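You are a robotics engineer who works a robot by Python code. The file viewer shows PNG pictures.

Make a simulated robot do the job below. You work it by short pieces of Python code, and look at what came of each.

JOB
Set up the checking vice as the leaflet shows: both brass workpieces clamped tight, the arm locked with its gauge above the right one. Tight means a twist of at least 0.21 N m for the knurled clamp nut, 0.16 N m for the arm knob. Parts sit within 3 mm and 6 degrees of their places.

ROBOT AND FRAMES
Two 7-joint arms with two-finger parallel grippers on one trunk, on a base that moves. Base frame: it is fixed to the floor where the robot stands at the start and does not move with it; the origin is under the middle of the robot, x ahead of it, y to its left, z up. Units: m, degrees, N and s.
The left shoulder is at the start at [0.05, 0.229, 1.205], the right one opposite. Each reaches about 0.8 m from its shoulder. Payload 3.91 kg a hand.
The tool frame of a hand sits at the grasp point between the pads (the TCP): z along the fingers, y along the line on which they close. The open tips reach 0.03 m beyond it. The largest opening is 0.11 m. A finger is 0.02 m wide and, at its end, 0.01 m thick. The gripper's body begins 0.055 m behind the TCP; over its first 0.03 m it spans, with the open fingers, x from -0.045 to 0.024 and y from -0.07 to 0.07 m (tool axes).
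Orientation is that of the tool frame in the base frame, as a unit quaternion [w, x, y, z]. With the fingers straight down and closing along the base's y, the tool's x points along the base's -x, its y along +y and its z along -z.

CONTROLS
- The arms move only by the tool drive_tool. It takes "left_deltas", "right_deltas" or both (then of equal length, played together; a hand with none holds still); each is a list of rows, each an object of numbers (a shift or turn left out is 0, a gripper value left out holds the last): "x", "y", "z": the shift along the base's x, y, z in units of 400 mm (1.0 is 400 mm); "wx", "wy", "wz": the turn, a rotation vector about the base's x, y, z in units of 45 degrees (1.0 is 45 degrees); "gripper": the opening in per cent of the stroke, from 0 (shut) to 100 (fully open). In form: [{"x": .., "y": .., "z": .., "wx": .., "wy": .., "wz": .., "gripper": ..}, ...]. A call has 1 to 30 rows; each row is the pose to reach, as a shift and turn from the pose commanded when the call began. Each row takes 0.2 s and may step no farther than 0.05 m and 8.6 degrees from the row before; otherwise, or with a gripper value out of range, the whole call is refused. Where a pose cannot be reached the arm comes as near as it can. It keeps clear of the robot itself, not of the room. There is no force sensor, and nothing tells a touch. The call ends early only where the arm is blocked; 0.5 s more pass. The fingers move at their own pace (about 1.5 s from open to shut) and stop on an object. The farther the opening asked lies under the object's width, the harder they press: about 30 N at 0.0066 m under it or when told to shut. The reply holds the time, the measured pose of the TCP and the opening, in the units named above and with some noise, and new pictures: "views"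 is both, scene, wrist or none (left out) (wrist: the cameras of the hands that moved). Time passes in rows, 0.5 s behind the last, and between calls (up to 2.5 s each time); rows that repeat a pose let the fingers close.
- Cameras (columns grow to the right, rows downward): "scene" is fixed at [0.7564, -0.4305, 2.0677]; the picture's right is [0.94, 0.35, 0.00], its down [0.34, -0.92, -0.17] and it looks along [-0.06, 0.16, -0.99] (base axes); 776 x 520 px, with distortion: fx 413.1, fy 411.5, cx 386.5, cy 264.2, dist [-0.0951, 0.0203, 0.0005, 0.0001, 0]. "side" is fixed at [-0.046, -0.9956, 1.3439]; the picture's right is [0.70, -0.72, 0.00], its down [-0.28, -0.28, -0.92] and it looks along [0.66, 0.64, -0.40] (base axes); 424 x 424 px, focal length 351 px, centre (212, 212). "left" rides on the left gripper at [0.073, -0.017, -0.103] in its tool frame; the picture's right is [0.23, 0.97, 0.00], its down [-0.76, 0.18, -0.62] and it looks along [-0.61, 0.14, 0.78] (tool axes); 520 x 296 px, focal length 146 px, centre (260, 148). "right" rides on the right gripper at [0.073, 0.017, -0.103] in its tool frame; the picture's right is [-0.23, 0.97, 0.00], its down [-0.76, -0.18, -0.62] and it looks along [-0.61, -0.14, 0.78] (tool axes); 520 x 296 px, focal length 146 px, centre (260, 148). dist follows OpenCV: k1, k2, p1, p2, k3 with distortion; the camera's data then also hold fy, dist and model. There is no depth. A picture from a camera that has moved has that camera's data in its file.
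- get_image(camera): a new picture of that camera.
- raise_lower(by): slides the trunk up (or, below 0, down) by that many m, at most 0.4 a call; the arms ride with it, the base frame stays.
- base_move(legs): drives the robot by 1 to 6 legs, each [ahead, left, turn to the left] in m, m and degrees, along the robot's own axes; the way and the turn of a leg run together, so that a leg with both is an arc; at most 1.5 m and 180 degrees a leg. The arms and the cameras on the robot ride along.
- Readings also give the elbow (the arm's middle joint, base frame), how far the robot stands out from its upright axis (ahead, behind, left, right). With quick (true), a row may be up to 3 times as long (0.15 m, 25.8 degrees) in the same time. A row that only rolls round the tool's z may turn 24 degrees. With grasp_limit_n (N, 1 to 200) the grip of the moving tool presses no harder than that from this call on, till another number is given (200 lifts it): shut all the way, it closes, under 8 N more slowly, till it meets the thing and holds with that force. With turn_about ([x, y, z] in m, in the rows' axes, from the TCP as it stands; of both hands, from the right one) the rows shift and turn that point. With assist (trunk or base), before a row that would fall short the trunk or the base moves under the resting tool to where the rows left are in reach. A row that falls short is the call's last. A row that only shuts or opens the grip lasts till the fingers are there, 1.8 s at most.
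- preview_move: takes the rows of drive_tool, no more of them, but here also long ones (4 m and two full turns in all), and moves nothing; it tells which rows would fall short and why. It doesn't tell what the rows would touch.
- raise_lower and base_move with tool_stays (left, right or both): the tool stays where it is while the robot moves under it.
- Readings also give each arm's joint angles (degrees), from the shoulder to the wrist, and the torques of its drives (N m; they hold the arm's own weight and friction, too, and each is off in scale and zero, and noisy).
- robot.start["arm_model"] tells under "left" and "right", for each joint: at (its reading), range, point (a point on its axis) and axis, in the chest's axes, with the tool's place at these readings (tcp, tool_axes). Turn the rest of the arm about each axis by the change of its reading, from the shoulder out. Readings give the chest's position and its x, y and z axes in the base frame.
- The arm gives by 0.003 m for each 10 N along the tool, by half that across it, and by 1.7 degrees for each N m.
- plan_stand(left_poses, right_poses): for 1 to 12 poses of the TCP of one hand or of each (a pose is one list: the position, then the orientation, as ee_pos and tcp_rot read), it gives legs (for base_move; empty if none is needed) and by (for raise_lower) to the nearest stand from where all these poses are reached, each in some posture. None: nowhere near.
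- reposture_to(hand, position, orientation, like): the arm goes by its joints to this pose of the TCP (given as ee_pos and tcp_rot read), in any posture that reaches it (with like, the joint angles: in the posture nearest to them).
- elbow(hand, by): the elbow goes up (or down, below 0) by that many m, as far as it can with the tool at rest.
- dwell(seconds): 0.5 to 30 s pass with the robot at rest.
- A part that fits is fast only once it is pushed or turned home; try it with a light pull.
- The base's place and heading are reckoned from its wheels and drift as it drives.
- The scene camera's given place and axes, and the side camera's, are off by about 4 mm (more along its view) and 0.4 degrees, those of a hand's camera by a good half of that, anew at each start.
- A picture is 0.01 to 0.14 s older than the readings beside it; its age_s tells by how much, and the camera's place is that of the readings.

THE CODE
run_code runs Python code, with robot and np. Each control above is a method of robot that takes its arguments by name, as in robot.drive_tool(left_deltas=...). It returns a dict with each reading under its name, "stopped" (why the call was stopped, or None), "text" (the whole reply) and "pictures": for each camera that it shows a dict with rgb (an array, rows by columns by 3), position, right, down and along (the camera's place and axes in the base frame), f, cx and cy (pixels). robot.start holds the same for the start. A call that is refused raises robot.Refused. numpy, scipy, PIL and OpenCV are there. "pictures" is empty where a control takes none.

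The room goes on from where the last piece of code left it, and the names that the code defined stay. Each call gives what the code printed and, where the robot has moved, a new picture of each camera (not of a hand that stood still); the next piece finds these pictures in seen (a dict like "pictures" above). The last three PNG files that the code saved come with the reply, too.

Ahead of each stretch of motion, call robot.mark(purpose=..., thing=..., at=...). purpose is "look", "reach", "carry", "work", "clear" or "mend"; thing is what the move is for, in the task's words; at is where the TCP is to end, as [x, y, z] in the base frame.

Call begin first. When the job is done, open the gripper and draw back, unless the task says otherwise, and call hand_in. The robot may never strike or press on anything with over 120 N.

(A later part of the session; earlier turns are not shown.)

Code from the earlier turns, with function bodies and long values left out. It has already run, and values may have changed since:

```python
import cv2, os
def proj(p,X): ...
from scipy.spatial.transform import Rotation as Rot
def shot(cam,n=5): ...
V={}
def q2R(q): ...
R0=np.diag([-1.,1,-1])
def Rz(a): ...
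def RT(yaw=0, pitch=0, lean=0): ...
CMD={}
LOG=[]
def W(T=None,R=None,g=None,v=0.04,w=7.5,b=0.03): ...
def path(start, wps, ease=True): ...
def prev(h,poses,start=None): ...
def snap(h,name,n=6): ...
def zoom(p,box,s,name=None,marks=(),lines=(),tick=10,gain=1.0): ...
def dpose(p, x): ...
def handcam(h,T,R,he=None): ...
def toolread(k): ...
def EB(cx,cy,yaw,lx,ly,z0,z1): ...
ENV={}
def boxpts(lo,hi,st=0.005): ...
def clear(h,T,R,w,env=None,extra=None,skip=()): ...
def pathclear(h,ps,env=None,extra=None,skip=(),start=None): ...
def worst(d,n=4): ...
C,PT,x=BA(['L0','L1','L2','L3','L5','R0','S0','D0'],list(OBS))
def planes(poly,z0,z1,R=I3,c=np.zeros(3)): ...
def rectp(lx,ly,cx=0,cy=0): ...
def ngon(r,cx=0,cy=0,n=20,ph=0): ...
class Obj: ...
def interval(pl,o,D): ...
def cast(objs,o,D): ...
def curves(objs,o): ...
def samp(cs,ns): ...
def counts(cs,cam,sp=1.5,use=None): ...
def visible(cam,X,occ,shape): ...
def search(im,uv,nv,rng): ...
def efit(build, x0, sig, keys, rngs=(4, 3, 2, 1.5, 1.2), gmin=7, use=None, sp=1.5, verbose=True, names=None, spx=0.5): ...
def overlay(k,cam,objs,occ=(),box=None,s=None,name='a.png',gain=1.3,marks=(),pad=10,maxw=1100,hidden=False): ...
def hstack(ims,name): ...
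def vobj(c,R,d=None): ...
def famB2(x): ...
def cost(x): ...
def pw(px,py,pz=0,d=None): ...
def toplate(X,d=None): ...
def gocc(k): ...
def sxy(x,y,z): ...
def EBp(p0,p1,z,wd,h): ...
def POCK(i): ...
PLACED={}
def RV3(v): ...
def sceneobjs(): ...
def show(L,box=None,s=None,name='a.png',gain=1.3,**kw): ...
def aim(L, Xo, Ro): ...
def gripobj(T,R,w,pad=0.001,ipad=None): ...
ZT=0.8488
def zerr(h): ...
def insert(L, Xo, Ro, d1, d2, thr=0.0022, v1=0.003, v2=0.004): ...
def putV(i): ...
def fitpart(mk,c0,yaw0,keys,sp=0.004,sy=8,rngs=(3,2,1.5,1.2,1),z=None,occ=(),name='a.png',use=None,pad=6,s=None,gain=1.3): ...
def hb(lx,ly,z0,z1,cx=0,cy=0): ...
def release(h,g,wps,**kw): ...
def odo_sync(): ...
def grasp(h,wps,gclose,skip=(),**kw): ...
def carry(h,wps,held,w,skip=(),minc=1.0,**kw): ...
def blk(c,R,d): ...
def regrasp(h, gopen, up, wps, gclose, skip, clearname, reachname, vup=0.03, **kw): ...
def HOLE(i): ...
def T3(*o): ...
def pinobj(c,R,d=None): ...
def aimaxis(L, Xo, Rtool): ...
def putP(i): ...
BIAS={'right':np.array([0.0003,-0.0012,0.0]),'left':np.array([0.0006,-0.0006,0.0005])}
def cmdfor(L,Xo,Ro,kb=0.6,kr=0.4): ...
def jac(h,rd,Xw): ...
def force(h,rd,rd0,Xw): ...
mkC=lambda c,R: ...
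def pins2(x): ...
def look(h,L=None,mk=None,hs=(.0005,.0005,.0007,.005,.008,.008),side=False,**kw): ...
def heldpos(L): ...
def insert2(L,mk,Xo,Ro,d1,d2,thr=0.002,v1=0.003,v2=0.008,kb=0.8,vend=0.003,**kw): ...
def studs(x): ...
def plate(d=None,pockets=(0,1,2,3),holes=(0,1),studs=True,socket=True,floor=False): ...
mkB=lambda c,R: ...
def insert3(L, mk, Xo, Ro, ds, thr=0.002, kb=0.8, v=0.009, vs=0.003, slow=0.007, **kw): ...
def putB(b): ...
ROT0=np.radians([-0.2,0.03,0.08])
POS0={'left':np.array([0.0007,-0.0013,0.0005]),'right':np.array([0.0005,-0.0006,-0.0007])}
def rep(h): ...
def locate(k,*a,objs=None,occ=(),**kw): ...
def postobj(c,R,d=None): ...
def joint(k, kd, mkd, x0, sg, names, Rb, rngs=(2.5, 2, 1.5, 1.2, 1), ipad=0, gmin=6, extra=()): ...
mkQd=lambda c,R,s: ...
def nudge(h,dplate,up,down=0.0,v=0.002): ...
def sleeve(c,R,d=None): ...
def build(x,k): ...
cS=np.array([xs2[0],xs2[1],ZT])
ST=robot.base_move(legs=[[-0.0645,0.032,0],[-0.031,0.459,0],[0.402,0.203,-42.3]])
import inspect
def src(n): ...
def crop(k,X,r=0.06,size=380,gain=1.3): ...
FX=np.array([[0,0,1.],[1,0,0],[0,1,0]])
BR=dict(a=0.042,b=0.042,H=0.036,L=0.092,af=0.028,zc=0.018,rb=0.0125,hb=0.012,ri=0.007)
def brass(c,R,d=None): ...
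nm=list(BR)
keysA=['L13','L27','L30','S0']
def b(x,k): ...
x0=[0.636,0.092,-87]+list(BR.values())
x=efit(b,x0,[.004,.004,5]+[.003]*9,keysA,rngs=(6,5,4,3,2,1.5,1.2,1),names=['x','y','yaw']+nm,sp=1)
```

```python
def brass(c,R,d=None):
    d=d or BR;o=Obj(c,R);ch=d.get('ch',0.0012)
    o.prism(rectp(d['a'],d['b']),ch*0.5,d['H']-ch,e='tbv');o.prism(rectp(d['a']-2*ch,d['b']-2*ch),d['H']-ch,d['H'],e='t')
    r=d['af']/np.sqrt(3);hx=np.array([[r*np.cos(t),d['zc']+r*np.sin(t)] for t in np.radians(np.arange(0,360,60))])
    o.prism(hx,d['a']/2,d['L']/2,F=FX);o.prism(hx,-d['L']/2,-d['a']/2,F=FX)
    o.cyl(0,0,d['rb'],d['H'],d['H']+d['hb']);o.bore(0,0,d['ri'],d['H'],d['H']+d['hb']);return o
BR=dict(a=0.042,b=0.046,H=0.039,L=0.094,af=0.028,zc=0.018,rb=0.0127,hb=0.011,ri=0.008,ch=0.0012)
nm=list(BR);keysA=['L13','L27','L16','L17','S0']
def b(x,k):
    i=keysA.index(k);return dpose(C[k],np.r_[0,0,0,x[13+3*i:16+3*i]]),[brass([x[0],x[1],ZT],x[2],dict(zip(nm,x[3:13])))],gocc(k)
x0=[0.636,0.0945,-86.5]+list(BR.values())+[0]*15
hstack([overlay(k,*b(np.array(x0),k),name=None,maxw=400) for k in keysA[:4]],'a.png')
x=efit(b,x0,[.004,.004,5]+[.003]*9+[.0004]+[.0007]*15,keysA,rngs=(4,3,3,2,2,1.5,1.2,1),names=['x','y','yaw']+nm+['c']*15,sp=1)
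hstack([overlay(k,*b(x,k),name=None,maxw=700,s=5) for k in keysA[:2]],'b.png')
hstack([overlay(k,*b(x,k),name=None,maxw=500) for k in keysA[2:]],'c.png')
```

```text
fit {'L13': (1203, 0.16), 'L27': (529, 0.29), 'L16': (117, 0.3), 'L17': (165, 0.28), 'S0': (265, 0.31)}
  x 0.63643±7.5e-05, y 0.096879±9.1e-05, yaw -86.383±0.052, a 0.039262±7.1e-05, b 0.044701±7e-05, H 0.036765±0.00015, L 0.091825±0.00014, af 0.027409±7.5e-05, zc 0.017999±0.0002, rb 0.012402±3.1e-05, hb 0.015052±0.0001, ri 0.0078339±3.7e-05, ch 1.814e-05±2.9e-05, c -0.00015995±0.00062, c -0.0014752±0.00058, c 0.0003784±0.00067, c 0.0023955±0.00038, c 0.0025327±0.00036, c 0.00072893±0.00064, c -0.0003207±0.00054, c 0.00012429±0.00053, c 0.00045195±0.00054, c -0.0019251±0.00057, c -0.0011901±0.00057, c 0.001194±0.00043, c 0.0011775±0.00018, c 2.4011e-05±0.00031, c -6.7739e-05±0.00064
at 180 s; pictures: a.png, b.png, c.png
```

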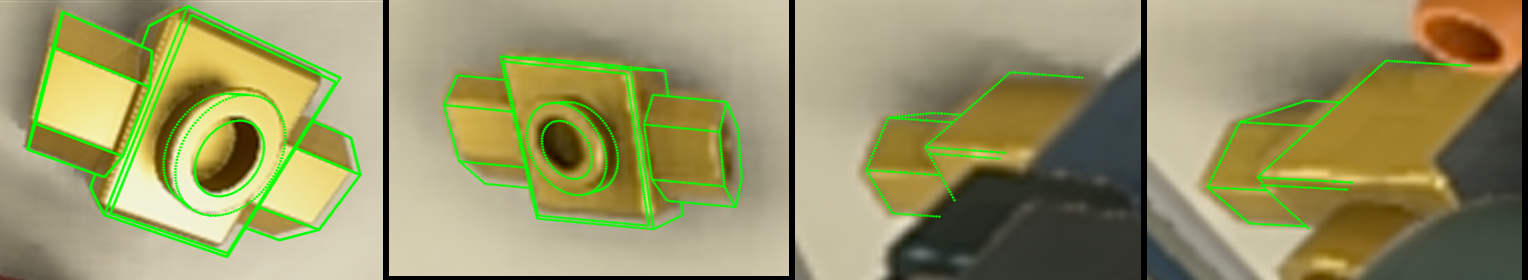

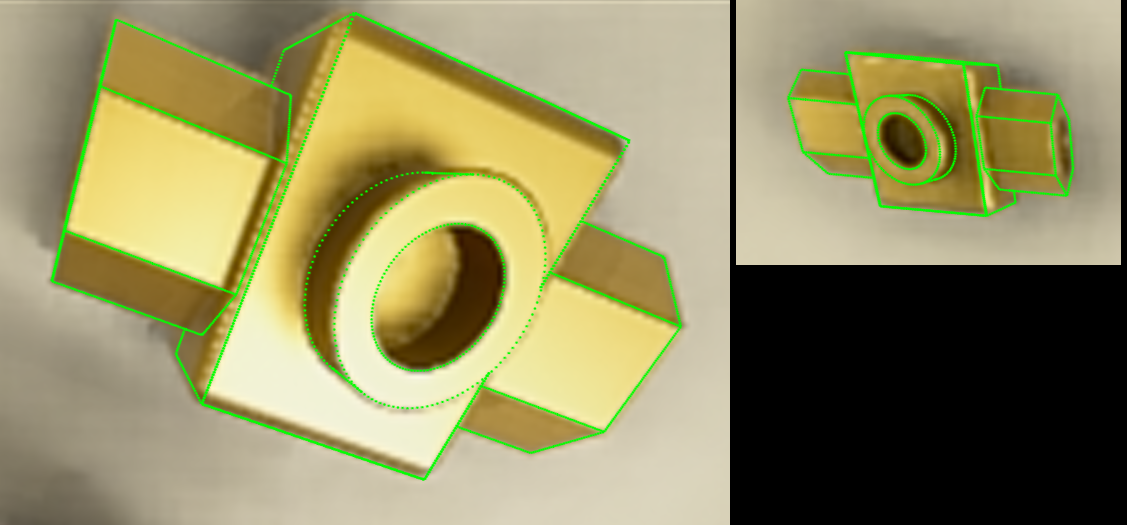

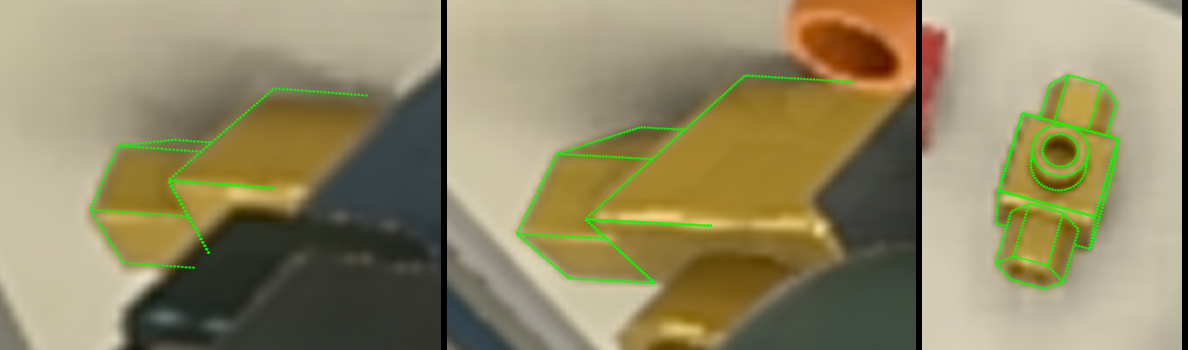

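```python
x0=x.copy();x0[12]=0.0018;x0[5]=0.038;x0[10]=0.0135;x0[3]=0.040;x0[13:]=0
x=efit(b,x0,[.002,.002,3]+[.002]*9+[.0002]+[.0007]*15,keysA,rngs=(2,1.5,1.2,1,1),names=['x','y','yaw']+nm+['c']*15,sp=1)
hstack([overlay(k,*b(x,k),name=None,maxw=700,s=5) for k in keysA[:2]],'a.png')
BR=dict(zip(nm,x[3:13]));cA=np.array([x[0],x[1],ZT]);yA=x[2]
cB,yB=fitpart(brass,(0.845,0.084),4,['S0','L3'],rngs=(4,3,2,1.5,1),name='b.png')
print(cA,yA,cB,yB)
```

```text
fit {'L13': (1065, 0.22), 'L27': (492, 0.36), 'L16': (106, 0.28), 'L17': (155, 0.38), 'S0': (257, 0.3)}
  x 0.63643±7.6e-05, y 0.096717±9.5e-05, yaw -86.347±0.053, a 0.039462±8.1e-05, b 0.044879±7.6e-05, H 0.03866±0.00016, L 0.092186±0.00014, af 0.02731±7.4e-05, zc 0.018208±0.0002, rb 0.012432±3.3e-05, hb 0.012716±0.00012, ri 0.0078726±3.8e-05, ch 0.0023623±4.1e-05, c 0.00028781±0.00062, c -0.0016997±0.00058, c 0.00038423±0.00067, c 0.0012431±0.0004, c 0.0023851±0.00036, c 0.00087094±0.00064, c -0.00061698±0.00055, c -0.00036676±0.00053, c 0.00028983±0.00054, c -0.0013102±0.00057, c -0.00032536±0.00057, c 0.001598±0.00043, c 0.0014835±0.00019, c 0.00012948±0.00031, c -4.7517e-05±0.00064
fit {'S0': (266, 0.39), 'L3': (682, 0.3)}
  x 0.84401±4.2e-05, y 0.084344±7.2e-05, yaw 1.8754±0.12
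[0.6364 0.0967 0.8488] -86.34700436739509 [0.844  0.0843 0.8488] 1.8754390359085362
at 180 s; pictures: a.png, b.png
```

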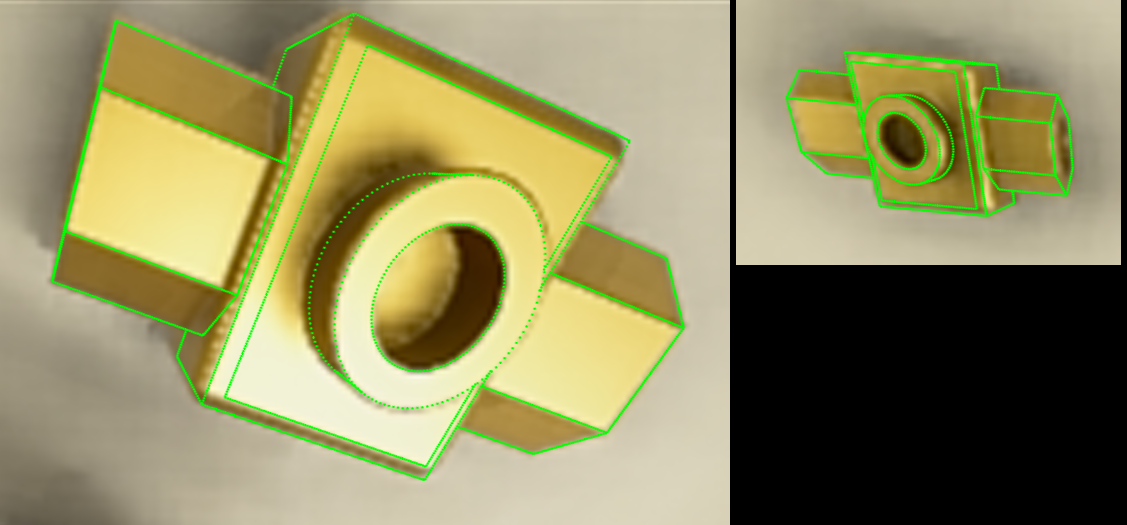

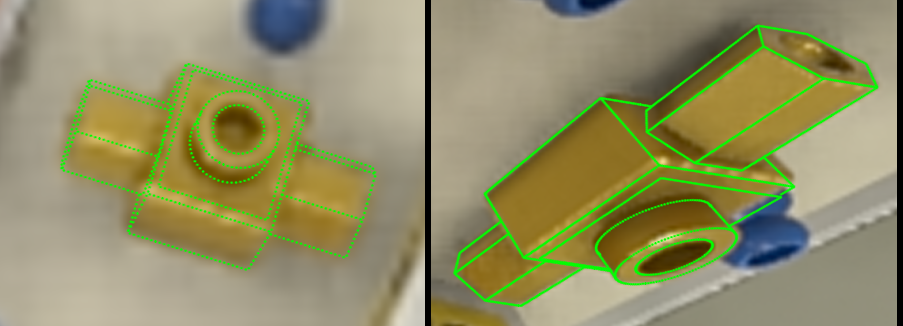

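```python
BR.update(ch=0.0018,H=0.0378,hb=0.0135)
def drift_cam(k,d):
    h=V[k]['cam'];T,R=toolread(k);c=np.array([0.633,0.497,0]);Q=Rz(d[2]);return handcam(h,c+Q@(T-c)+[d[0],d[1],0],Q@R)
def b(x,k): return drift_cam(k,x),[brass(cA,yA),brass(cB,yB)],gocc(k)
x0=np.zeros(3)
hstack([overlay(k,*b(x0,k),name=None,maxw=600,pad=25) for k in ['R31','L31']],'a.png')
```

```text
at 180 s; pictures: a.png
```

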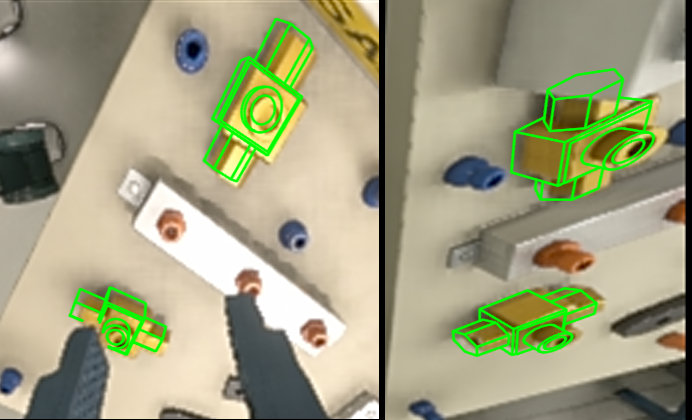

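```python
xd=efit(b,[0,0.005,0],[.01,.01,1.0],['R31','L31'],rngs=(5,4,3,2,1.5,1.2,1),names=['dx','dy','dth'],sp=1)
hstack([overlay(k,*b(xd,k),name=None,maxw=700,pad=25) for k in ['R31','L31']],'a.png')
for X in (cS,cB):
    c=np.array([0.633,0.497,0]);print(X,'in odo',c+Rz(-xd[2])@(X-c-[xd[0],xd[1],0]))
for k in ENV:
    pass
import re
print(list(ENV.keys()))
```

```text
fit {'R31': (698, 0.33), 'L31': (706, 0.48)}
  dx 0.0032807±0.00028, dy 0.0073335±0.00012, dth -0.24053±0.037
[1.0449 0.0992 0.8488] in odo [1.0433 0.0936 0.8488]
[0.844  0.0843 0.8488] in odo [0.8425 0.0779 0.8488]
['leaflet', 'plinth', 'sman', 'hose0', 'hand0', 'hose1', 'hand1', 'hose2', 'hand2', 'noz0', 'noz1', 'Y', 'cupfar', 'cupfar2', 'bl1', 'table', 'cupFL', 'noz1c', 'valveF', 'cupF', 'noz2c', 'greyF', 'cupR1', 'valveR1', 'cupR2', 'greyR', 'valveR2', 'tubeR', 'elb', 'fan', 'greyB', 'cupM', 'cupL', 'gv1', 'gv2', 'nut1', 'nut2', 'knob', 'gauge', 'manif', 'holder', 'strapA', 'strapB', 'brassA', 'brassB', 'arm', 'plate', 'studR0', 'studR1', 'studL0', 'studL1', 'socket', 'V1', 'V0', 'V2', 'V3', 'ppin0', 'ppin1', 'mn0', 'mn1', 'mn2', 'pcentre', 'pblue-1', 'pblue1', 'ppost', 'pstub']
at 180 s; pictures: a.png
```

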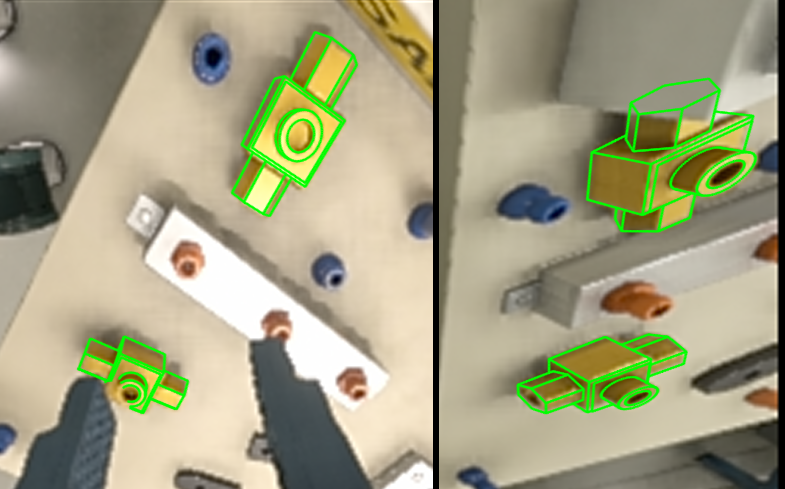

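```python
DR=dict(Q=np.eye(3),t=np.zeros(3))
def R2q(R): q=Rot.from_matrix(R).as_quat();return [q[3],q[0],q[1],q[2]]
def xf(r,Q,t):
    r=dict(r)
    for h in('left','right'):
        r[h+'_ee_pos']=list(Q@np.array(r[h+'_ee_pos'])+t);r[h+'_elbow']=list(Q@np.array(r[h+'_elbow'])+t);r[h+'_tcp_rot']=R2q(Q@q2R(r[h+'_tcp_rot']))
    r['chest position']=list(Q@np.array(r['chest position'])+t);r['chest axes']=(np.array(r['chest axes'])@Q.T).tolist();return r
def fixrd(r): return xf(r,DR['Q'],DR['t'])
def adddrift(dth,dxy,about):
    # world = about + Rz(dth)(old - about) + dxy
    global ST
    Q=Rz(dth);t=np.r_[about[:2],0]-Q@np.r_[about[:2],0]+np.r_[dxy,0]
    DR['t']=Q@DR['t']+t;DR['Q']=Q@DR['Q'];ST=xf(ST,Q,t)
    for h in CMD: CMD[h]=[Q@CMD[h][0]+t,Q@CMD[h][1],CMD[h][2]]
    return Q,t
def torows(c,poses):
    rows=[];last=np.zeros(3);Qt=DR['Q'].T
    for T,R,g in poses:
        d=Qt@(T-c[0])/0.4;w=Qt@np.degrees(Rot.from_matrix(R@c[1].T).as_rotvec());n=np.linalg.norm(w)
        if n>1e-6: w=min([w+k*360*w/n for k in(-1,0,1)],key=lambda u:np.linalg.norm(u-last))
        last=w;w=w/45
        rows.append(dict(x=float(d[0]),y=float(d[1]),z=float(d[2]),wx=float(w[0]),wy=float(w[1]),wz=float(w[2]),gripper=float(np.clip(g,0,100))))
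    return rows
def play(d,verbose=True,**kw):
    global ST
    n=max(len(v) for v in d.values()); d={h:list(v)+[v[-1]]*(n-len(v)) for h,v in d.items()}
    nc=int(np.ceil(n/30)); m=int(np.ceil(n/nc))
    for i in range(0,n,m):
        a={h+'_deltas':torows(CMD[h],v[i:i+m]) for h,v in d.items()}
        r=fixrd(robot.drive_tool(**a,**kw)); ST=r
        for h,v in d.items(): CMD[h]=list(v[i:i+m][-1])
        LOG.append((r,{h:list(CMD[h]) for h in CMD}))
        if r['stopped']: print('STOPPED',r['stopped']); print(r['text']); break
    if verbose:
        for h in d: rep(h)
    return r
_shot0=shot
def shot(cam,n=5):
    q=_shot0(cam,n)
    if cam in CMD:
        q['position']=DR['Q']@q['position']+DR['t']
        for k in('right','down','along'): q[k]=DR['Q']@q[k]
    return q
def mark(purpose,thing,at): robot.mark(purpose=purpose,thing=thing,at=[float(v) for v in DR['Q'].T@(np.array(at,float)-DR['t'])])
def rep(h):
    r=ST;T=np.array(r[h+'_ee_pos']);print(h,'t',r['clock'],'pos',T.round(4),'err',np.round((T-CMD[h][0])*1000,1),'grip',r[h+'_grip_width'],'q',r[h+'_joint angles'],'tau',r[h+'_joint torques'])
_=adddrift(xd[2],xd[:2],np.array([0.633,0.497]))
print(CMD['left'][0],CMD['right'][0])
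ENV['brassA']=EB(cA[0],cA[1],yA,0.093,0.045,ZT,ZT+0.052);ENV['brassB']=EB(cB[0],cB[1],yB,0.093,0.045,ZT,ZT+0.052)
# sleeve: which yaw and grip height
for yaw in (175,85,-5,-95):
    T=cS+[0,0,0.062];print(yaw,worst(clear('left',T,RT(yaw),0.05,skip=('table',))),'|',prev('left',path(CMD['left'],[W(T+[0,0.05,0.12],RT(yaw)),W(T+[0,0,0.08]),W(T)]))[:200])
for yaw in (yB,yB-180):
    T=cB+[0,0,0.045];print(yaw,worst(clear('right',T,RT(yaw),0.062,skip=('table','brassB'))),'|',prev('right',path(CMD['right'],[W(T+[0,0,0.1],RT(yaw)),W(T)]))[:200])
```

```text
[1.1036 0.4688 1.0986] [0.7597 0.1198 1.1301]
175 [('sman', 30.8), ('hose2', 39.4), ('plinth', 43.6), ('hand2', 62.9)] | every row is in reach
85 [('plinth', 17.6), ('sman', 21.1), ('hose2', 30.3), ('hand2', 53.8)] | every row is in reach
-5 [('hose2', -12.1), ('hand2', 11.2), ('sman', 43.0), ('plinth', 47.5)] | every row is in reach
-95 [('plinth', 17.6), ('sman', 21.1), ('hose2', 30.3), ('hand2', 53.8)] | every row is in reach
1.8754390359085362 [('cupL', 7.4), ('hand2', 26.5), ('plinth', 28.8), ('sman', 36.3)] | every row is in reach
-178.12456096409147 [('hose2', -2.3), ('hand2', 0.1), ('cupL', 7.4), ('sman', 26.0)] | every row is in reach
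at 180 s; pictures: scene, side
```

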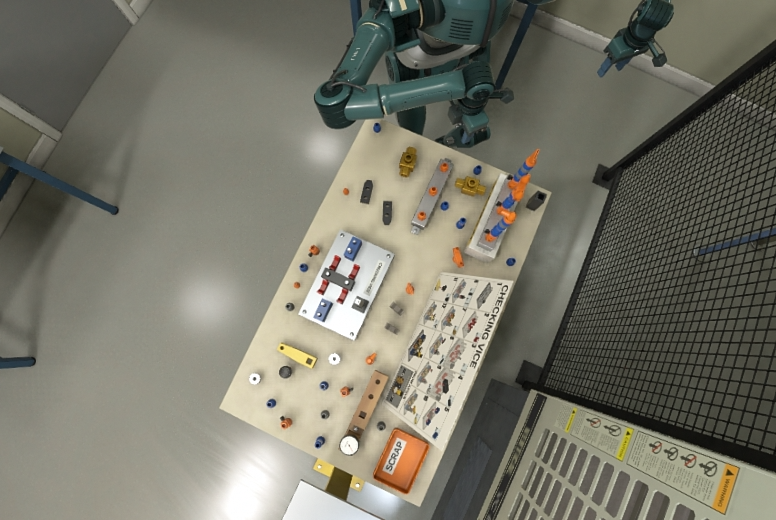

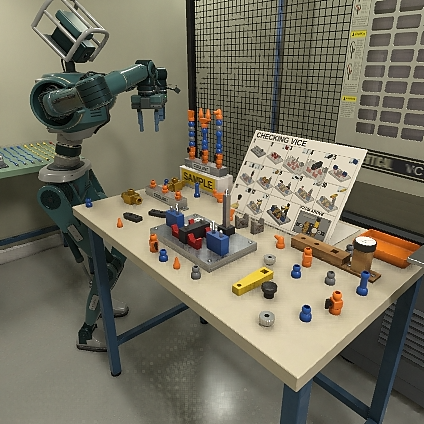

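```python
ENV['sleeve']=EB(cS[0],cS[1],-5,0.0295,0.0295,ZT,ZT+0.082)
Tg=cS+[0,0,0.075];Th=cS+[0.002,0.002,0.135]
ps=path(CMD['left'],[W(Th+[0.012,0.07,0.03],RT(175),v=0.045,b=0.04),W(Th,v=0.03)])
print(len(ps),pathclear('left',ps),prev('left',ps))
mark('reach','black sleeve',Tg)
play({'left':ps});print(ST['left_elbow'])
snap('left','L32',4);C['L32']=handcam('left',toolread('L32')[0]+POS0['left'],RV3(ROT0)@toolread('L32')[1])
overlay('L32',C['L32'],[sleeve(cS,-5)],gocc('L32'),box=(130,20,390,200),name='a.png',gain=1.6);
```

```text
11 [('sleeve', 24.5, 10), ('hose2', 41.4, 10), ('plinth', 55.2, 10), ('noz1', 64.3, 10), ('sman', 66.7, 10)] every row is in reach
left t 182.9 pos [1.0482 0.103  0.9835] err [ 1.3  1.8 -0.3] grip 0.0509 q [95.0, 7.4, -107.2, 58.2, -76.7, 78.8, 91.9] tau [16.33, -0.86, 4.74, -0.2, -0.18, -0.17, 0.03]
[np.float64(1.061442835562484), np.float64(0.39914776812662817), np.float64(1.2274)]
at 183 s; pictures: scene, left, side, a.png
```

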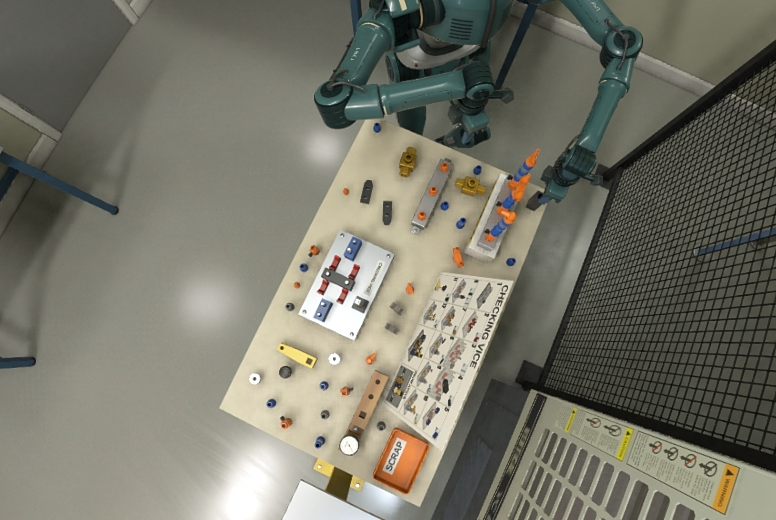

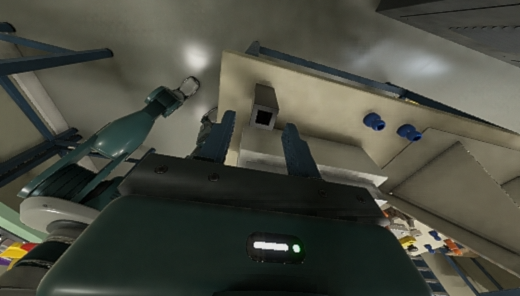

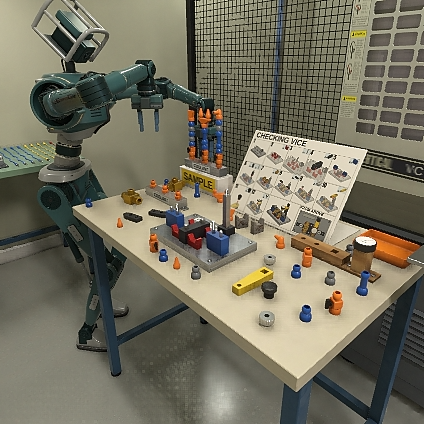

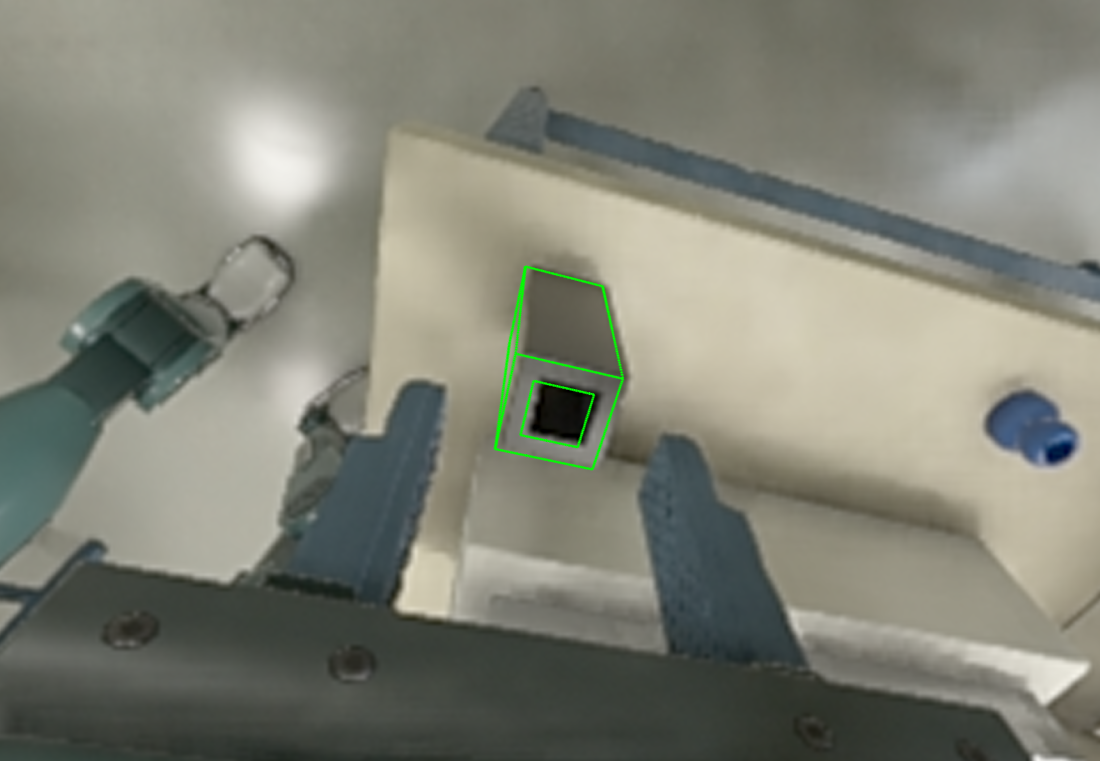

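```python
def b(x,k): return dpose(C[k],np.r_[0,0,0,x[6:9] if k=='S0' else np.zeros(3)]),[sleeve([x[0],x[1],ZT],x[2],dict(a=x[3],H=x[4],i=x[5]))],gocc(k)
x=efit(b,[cS[0],cS[1],-5,0.0295,0.082,0.0168,0,0,0],[.003,.003,5,.001,.002,.001,.002,.002,.002],['L32','S0'],rngs=(2.5,2,1.5,1.2,1),names=['x','y','yaw','a','H','i','c','c','c'],sp=1)
hstack([overlay(k,*b(x,k),name=None,maxw=700,gain=1.6) for k in ['L32','S0']],'a.png')
```

```text
fit {'L32': (239, 0.13), 'S0': (98, 0.1)}
  x 1.0461±0.00022, y 0.097273±8.2e-05, yaw -4.5761±0.35, a 0.028956±0.00016, H 0.082563±0.00047, i 0.017139±0.00018, c -0.0013204±0.0005, c -0.00089864±0.00084, c -0.00049787±0.0018
at 183 s; pictures: a.png
```

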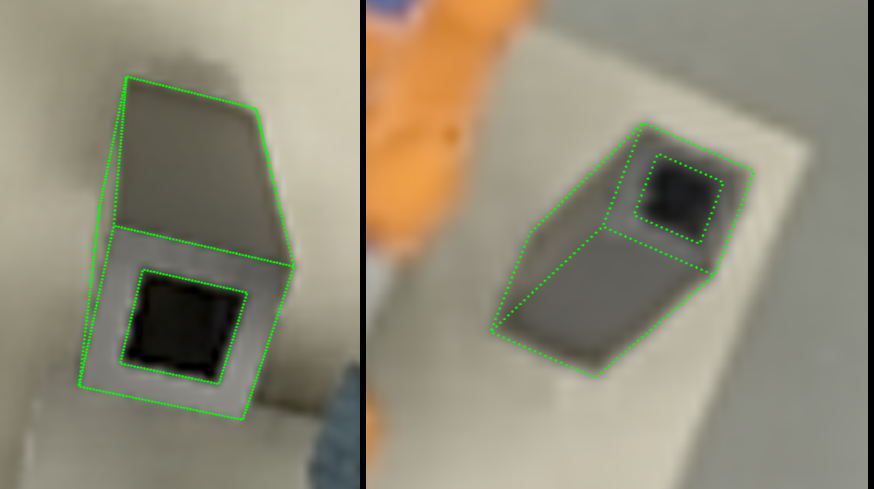

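```python
SL=dict(a=0.029,H=0.0824,i=0.017);cS=np.array([x[0],x[1],ZT]);yS=x[2]
Tg=cS+[0,0,0.075]-BIAS['left'];Rg=RT(yS+180)
r=grasp('left',[W(Tg+[0,0,0.035],Rg,v=0.015,b=0.005),W(Tg,v=0.014)],17,skip=('sleeve',))
snap('left','L33',4)
RBs=R0.T  # object axes = tool axes at yaw 0
Ls=locate('L33',sleeve,np.array([0,0,0.075]),R0.T,(.002,.001,.002,.02,.02,.02),objs=[],sp=1e-6)
show(Ls,gain=1.6);
```

```text
6 [('sman', 36.3, 5), ('hose2', 40.1, 2), ('plinth', 48.4, 2), ('hand2', 63.7, 2), ('noz1', 65.2, 0)] every row is in reach
left t 185.0 pos [1.045  0.0994 0.9215] err [-0.5  0.9 -1.5] grip 0.0297 q [88.6, 5.1, -109.2, 54.0, -79.4, 73.6, 91.2] tau [16.12, -1.56, 4.57, -0.33, 0.0, -0.03, -0.02]
L33 n 220 vis-read [ 0.7 -1.3  0.5] [-0.2   0.03  0.08] | vis-cmd [ 0.15 -0.36 -1.  ] [-0.26  0.16  0.13]
   held [-0.65 -0.37 72.61] ± [0.2 0.1 0.4] deg [ 0.06 -0.21 -0.54] | plate mm [411.3  464.2  -23.27] yaw -178.88 tilt [0.35 0.22]
at 185 s; pictures: scene, left, side, a.png
```

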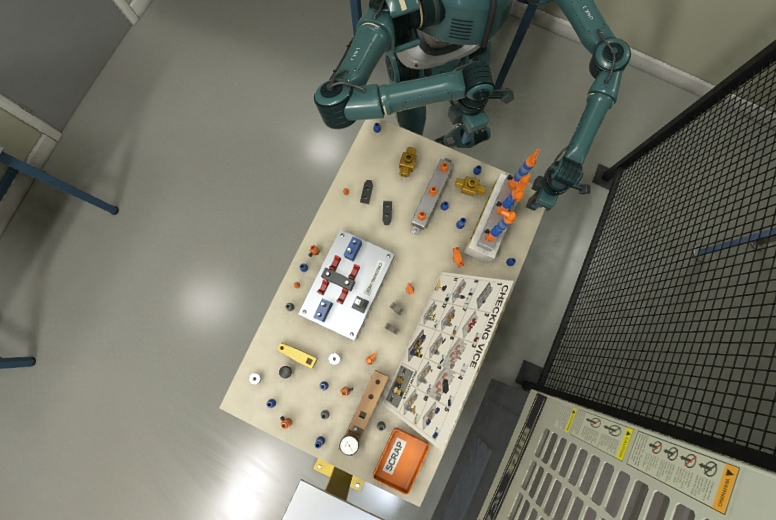

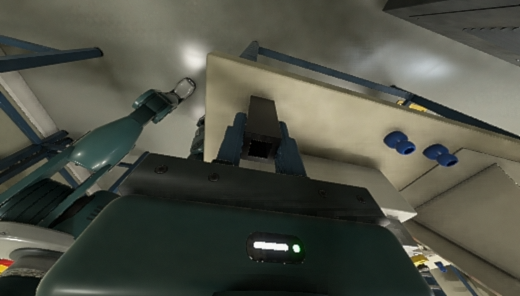

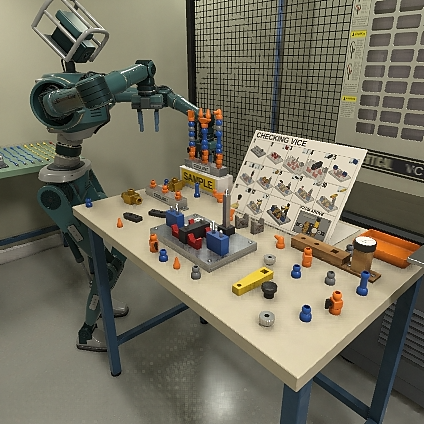

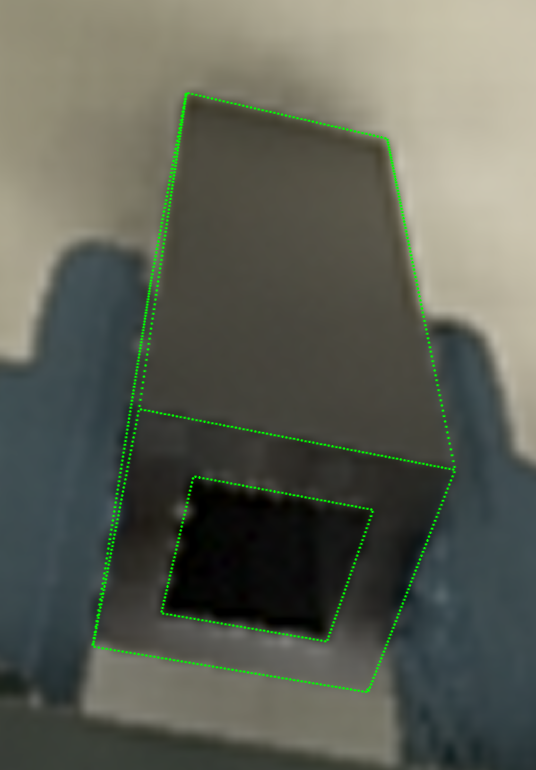

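```python
ENV.pop('sleeve',None)
T0=CMD['left'][0].copy();Te=np.array([1.045,0.385,1.11])
mark('carry','black sleeve',Te)
r=carry('left',[W(T0+[0,0,0.02],v=0.015,b=0.01),W(T0+[0.004,0.02,0.07],v=0.03,b=0.03),W(Te,RT(132),v=0.045)],hb(0.03,0.03,-0.01,0.073),0.0297)
zg=ZT+BR['H']+0.002+0.03
for yaw in (yB-90,yB-45,yB):
    T=np.r_[cB[:2],zg];print(yaw,worst(clear('right',T,RT(yaw),0.046,skip=('table','brassB'))),'|',prev('right',path(CMD['right'],[W(T+[0,0,0.1],RT(yaw)),W(T)]))[:200])
```

```text
11 [('sman', 38.3, 0), ('hose2', 40.1, 0), ('plinth', 43.2, 0), ('hand2', 63.7, 0), ('noz1', 67.2, 0)] every row is in reach
left t 187.7 pos [1.046  0.3819 1.1083] err [ 1.  -3.1 -1.7] grip 0.0296 q [118.0, 59.3, -103.2, 124.1, -72.3, 91.4, 63.8] tau [9.14, -3.9, 5.42, -1.34, 0.0, 0.01, -0.02]
-88.12456096409146 [('hand2', 17.5), ('plinth', 22.5), ('sman', 28.4), ('hose2', 34.3)] | every row is in reach
-43.124560964091465 [('cupL', 19.7), ('hand2', 22.3), ('plinth', 29.9), ('sman', 32.3)] | every row is in reach
1.8754390359085362 [('cupL', 16.1), ('hand2', 26.5), ('sman', 39.3), ('hose2', 43.3)] | every row is in reach
at 188 s; pictures: scene, left, side
```

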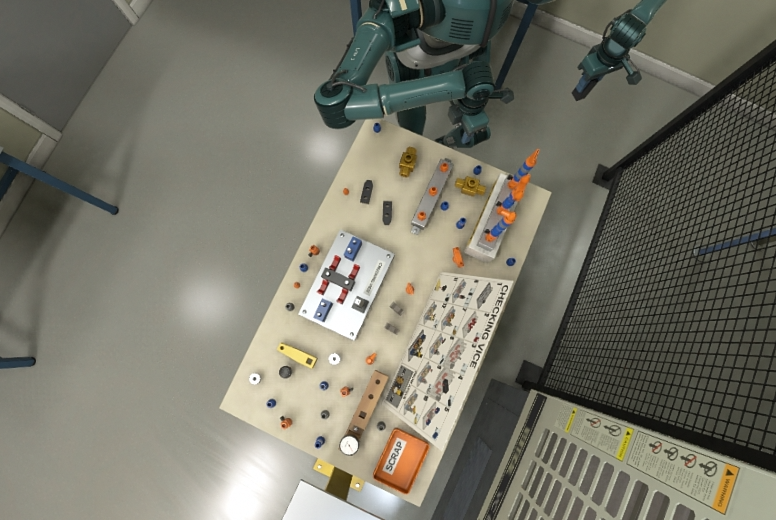

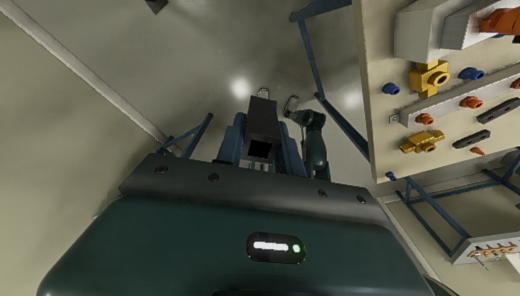

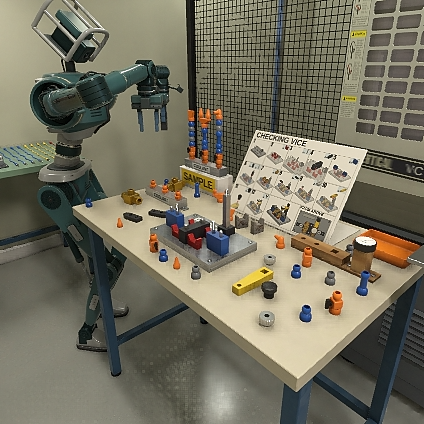

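```python
Rg=RT(yB-45);Tg=np.r_[cB[:2],zg]-BIAS['right'];Th=Tg+[0,0,0.045]
ps=path(CMD['right'],[W(Th+[-0.02,0.005,0.05],Rg,g=42,v=0.04,w=8,b=0.03),W(Th,v=0.025)])
print(len(ps),pathclear('right',ps),prev('right',ps))
mark('reach','brass workpiece',Tg)
play({'right':ps});print(ST['right_elbow'])
def snapc(h,k,n=4):
    snap(h,k,n);T,R=toolread(k);C[k]=handcam(h,T+POS0[h],RV3(ROT0)@R);return k
snapc('right','R34')
c_,y_=fitpart(brass,cB,yB,['R34'],s=6)
```

```text
15 [('hand2', 23.3, 14), ('brassB', 32.8, 14), ('plinth', 33.8, 14), ('hose2', 38.8, 14), ('sman', 51.9, 14)] every row is in reach
right t 191.0 pos [0.8423 0.0856 0.9632] err [-1.4  0.  -0.4] grip 0.0462 q [83.0, 35.3, -91.2, 102.7, -96.5, 86.2, -117.4] tau [13.22, -0.1, 7.3, 0.84, -0.17, 0.02, 0.05]
[np.float64(0.5552769034572761), np.float64(0.003369156809561561), np.float64(1.1769)]
fit {'R34': (554, 0.28)}
  x 0.84391±5.8e-05, y 0.083056±5.8e-05, yaw 1.3748±0.13
at 191 s; pictures: scene, right, side, a.png
```

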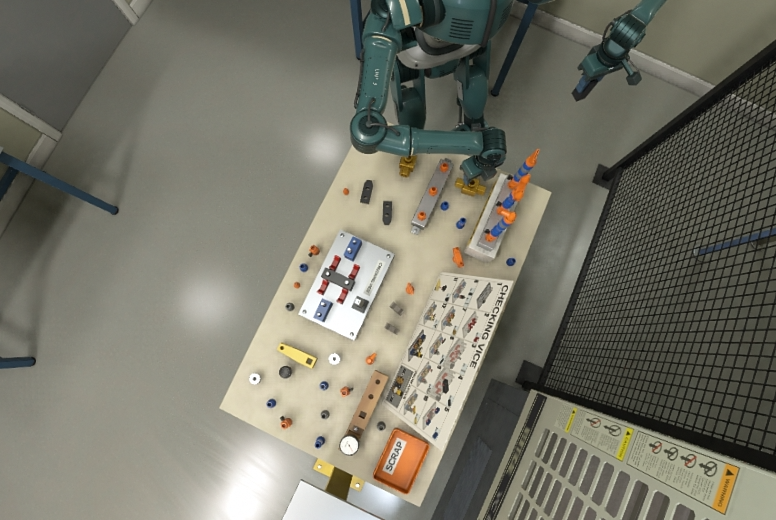

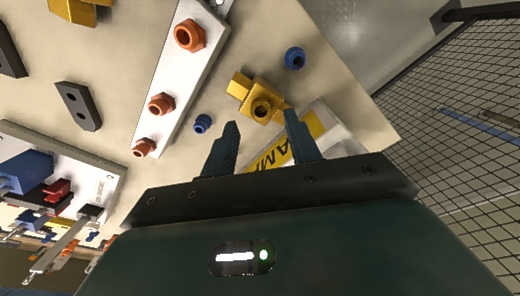

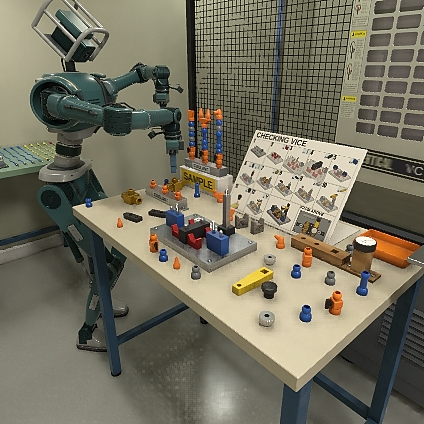

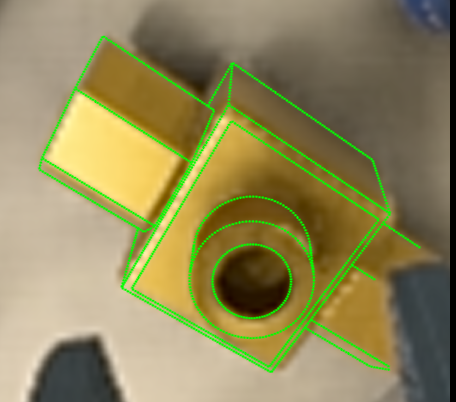

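```python
cB,yB=c_,y_
Tg=np.r_[cB[:2],ZT+BR['H']+0.0025+0.03]-BIAS['right']
r=grasp('right',[W(Tg+[0,0,0.015],Rg,v=0.013,b=0.003),W(Tg,v=0.006)],12,skip=('brassB',))
snapc('right','R35')
Rb=Rg.T@Rz(yB)
Lb=locate('R35',brass,np.array([0,0,0.0703]),Rb,(.002,.002,.002,.01,.01,.03),objs=[],sp=1e-6)
show(Lb);
```

```text
6 [('cupL', 19.8, 5), ('hand2', 22.6, 3), ('plinth', 30.3, 3), ('sman', 32.8, 5), ('hose2', 38.4, 3)] every row is in reach
right t 193.1 pos [0.8436 0.0844 0.9197] err [0.  0.1 0.6] grip 0.0257 q [78.7, 34.4, -93.6, 100.2, -100.8, 82.0, -118.2] tau [13.31, -0.22, 7.28, 0.59, -0.08, 0.21, -0.06]
R35 n 376 vis-read [ 0.5 -0.6 -0.7] [-0.2   0.03  0.08] | vis-cmd [ 0.51 -0.5  -0.1 ] [-0.03  0.1   0.22]
   held [ 0.16  1.29 68.38] ± [0.2 0.2 0.3] deg [-0.97  1.04  0.33] | plate mm [213.15 433.3  -22.04] yaw 6.29 tilt [ 0.32 -1.37]
at 193 s; pictures: scene, right, side, a.png
```

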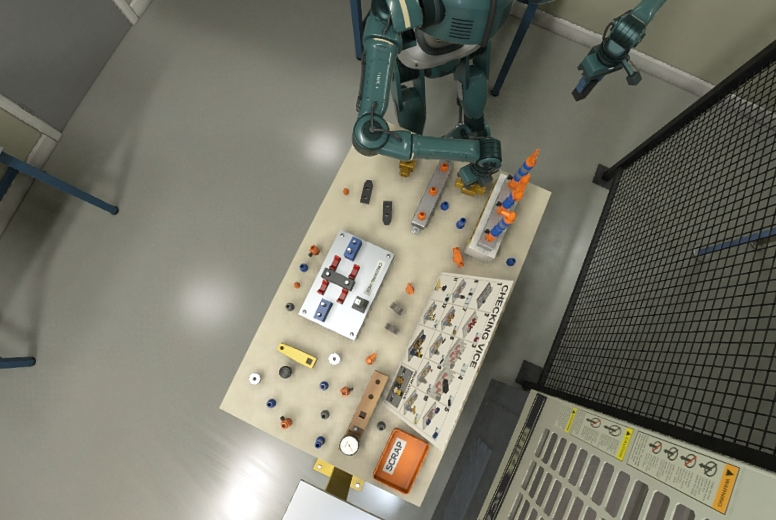

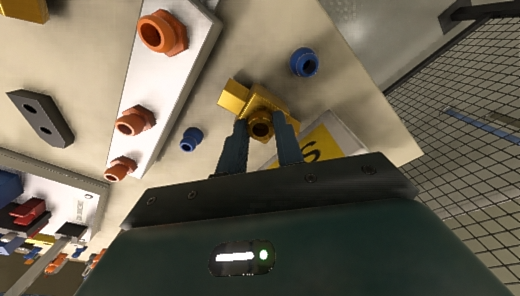

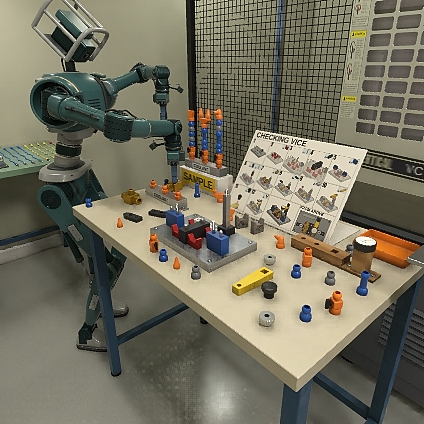

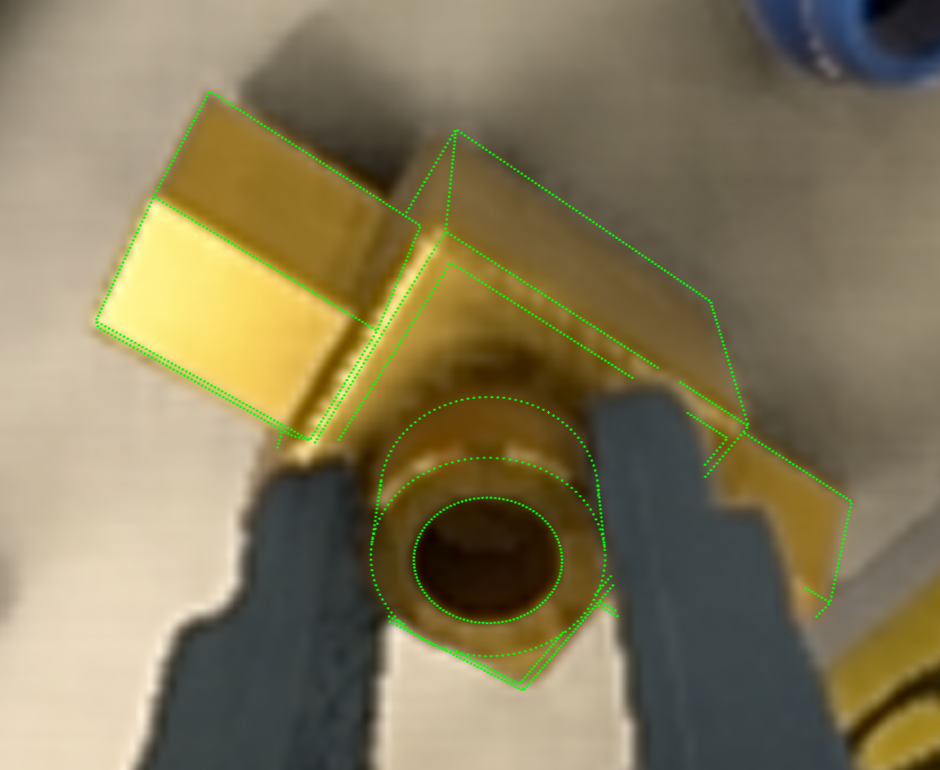

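```python
ENV.pop('brassB',None);rd0=ST
T0=CMD['right'][0].copy();Te=np.array([0.715,0.085,1.12])
mark('carry','brass workpiece',Te)
hp_=boxpts((-.046,-.023,0),(.046,.023,.052))@Lb['hR'].T+Lb['hp']
r=carry('right',[W(T0+[0,0,0.012],v=0.006,b=0.004),W(T0+[-0.006,0,0.10],v=0.022,b=0.03),W(Te,RT(-93),v=0.028,w=6)],hp_,0.0257)
snapc('right','R36')
Lb2=locate('R36',brass,Lb['hp'],Lb['hR'],(.002,.002,.002,.03,.03,.03),objs=[],sp=1e-6)
show(Lb2);
```

```text
16 [('plinth', 12.8, 0), ('hand2', 22.6, 0), ('cupL', 24.3, 3), ('manif', 26.1, 3), ('mn2', 31.9, 4)] every row is in reach
right t 196.8 pos [0.7151 0.0862 1.1208] err [0.1 1.2 0.8] grip 0.0257 q [100.4, 58.0, -80.5, 123.4, -74.9, 101.8, -67.7] tau [11.36, -1.06, 7.73, -1.64, -0.2, -0.08, -0.09]
R36 n 383 vis-read [ 0.5 -0.6 -0.7] [-0.2   0.03  0.08] | vis-cmd [0.63 0.6  0.1 ] [ 0.06 -0.2   0.29]
   held [-0.38  0.25 68.07] ± [0.2 0.1 0.2] deg [ 1.15 -1.4   0.31] | plate mm [ 84.93 422.52 179.37] yaw -43.83 tilt [-0.04  0.3 ]
at 197 s; pictures: scene, right, side, a.png
```

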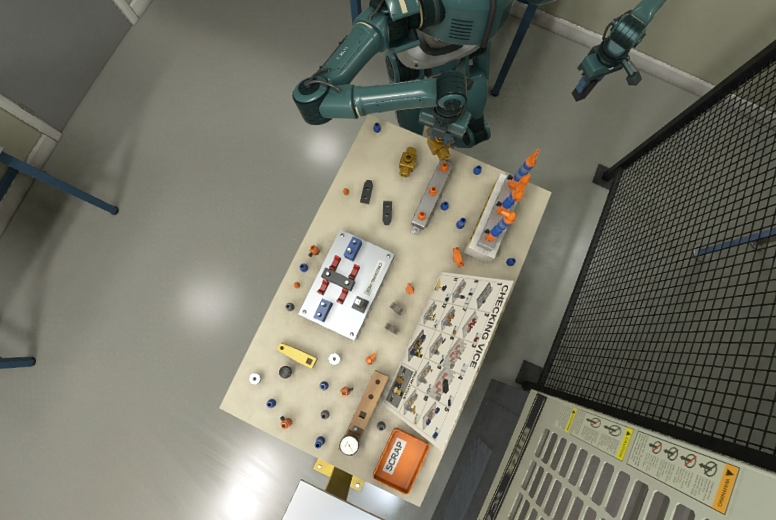

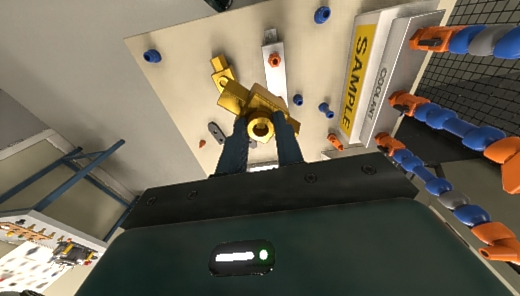

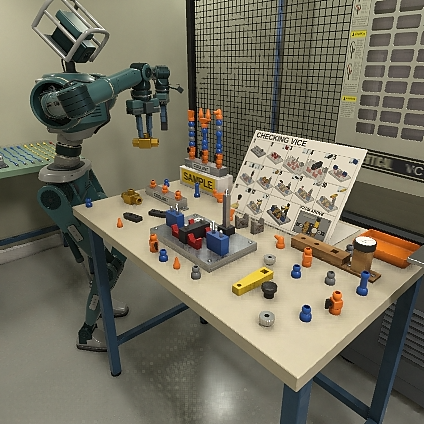

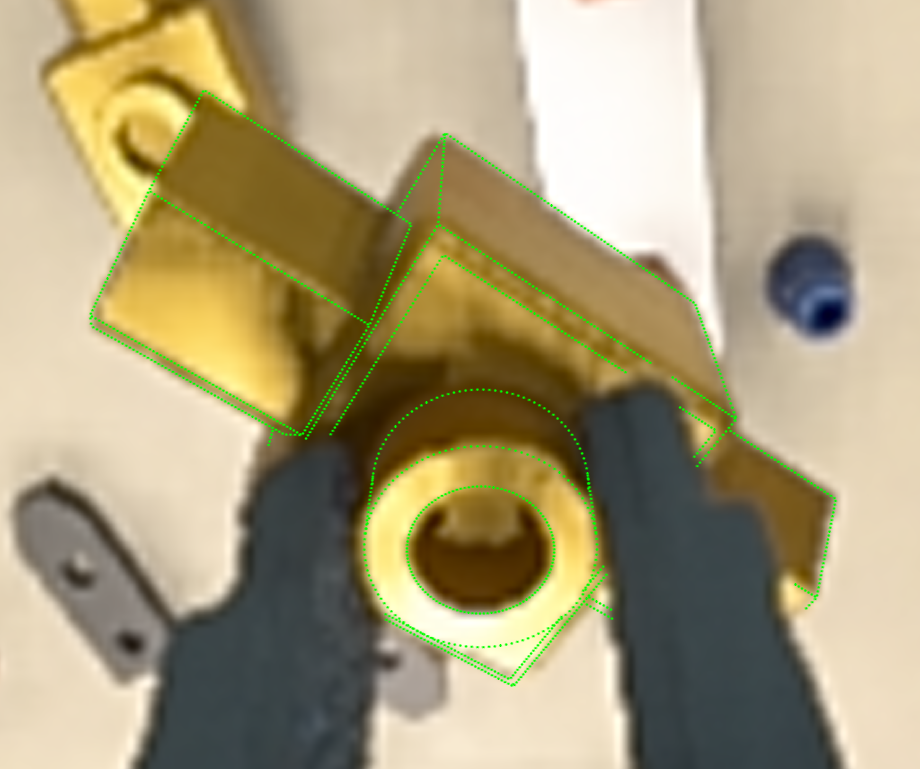

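```python
def legfor(p0,p1):
    dth=p1[2]-p0[2];m=p0[2]+dth/2;s=np.sinc(np.radians(dth)/2/np.pi);d=Rz(-m)[:2,:2]@(np.array(p1[:2])-p0[:2])/s;return [float(d[0]),float(d[1]),float(dth)]
def basew(r=None):
    r=r or ST;p=r['robot x, y, heading'];w=DR['Q']@np.r_[p[:2],0]+DR['t'];return np.array([w[0],w[1],p[2]+np.degrees(np.arctan2(DR['Q'][1,0],DR['Q'][0,0]))])
p0=basew();p1=np.array([0.19,0.49,-5.5]);p2=np.array([0.185,-0.315,-5.5])
legs=[legfor(p0,p1),legfor(p1,p2)];print(p0,legs)
rel=Rz(-p0[2])@(CMD['left'][0]-np.r_[p0[:2],0]);mark('carry','black sleeve',Rz(p2[2])@rel+np.r_[p2[:2],0])
r=robot.base_move(legs=legs);print(r['text']);ST=fixrd(r);odo_sync();print(basew())
snapc('left','L37');snapc('right','R37')
hstack([overlay(k,C[k],[plate()]+list(PLACED.values()),gocc(k),name=None,maxw=700) for k in ['L37','R37']],'a.png')
```

```text
[  0.6369   0.5044 -48.0405] [[-0.40164650481804887, -0.219165392057899, 42.54052743023134], [0.0721788497869444, -0.80177316844818, 0.0]]
clock: 206.7
left_ee_pos: [0.5419, -0.1394, 1.1082]
left_tcp_rot: [-0.001, 0.998, -0.057, 0.0]
left_grip_width: 0.0296
left_joint angles: [118.2, 59.2, -103.4, 124.1, -72.1, 91.4, 63.8]
left_joint torques: [9.44, -3.19, 5.6, -1.13, -0.09, -0.11, -0.03]
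left_elbow: [0.423, 0.1356, 1.2855]
right_ee_pos: [0.4881, -0.5793, 1.1203]
right_tcp_rot: [0.0, 0.435, 0.9, 0.002]
right_grip_width: 0.0257
right_joint angles: [100.3, 58.0, -80.5, 123.4, -75.0, 101.7, -67.9]
right_joint torques: [12.15, -1.72, 8.3, -1.97, -0.1, 0.17, -0.02]
right_elbow: [0.3272, -0.8245, 1.2415]
trunk travel left (down, up): [-0.426, 0.077]
robot x, y, heading: [0.158, -0.3248, -6.8]
stands out: [0.459, 0.295, 0.549, 0.543]
chest position: [0.1583, -0.3202, 1.2062]
chest axes: [[0.9929, -0.1193, -0.0004], [0.1193, 0.9929, -0.0001], [0.0004, 0.0001, 1.0]]
[ 0.1578 -0.3155 -7.0405]
at 207 s; pictures: scene, right, left, side, a.png
```

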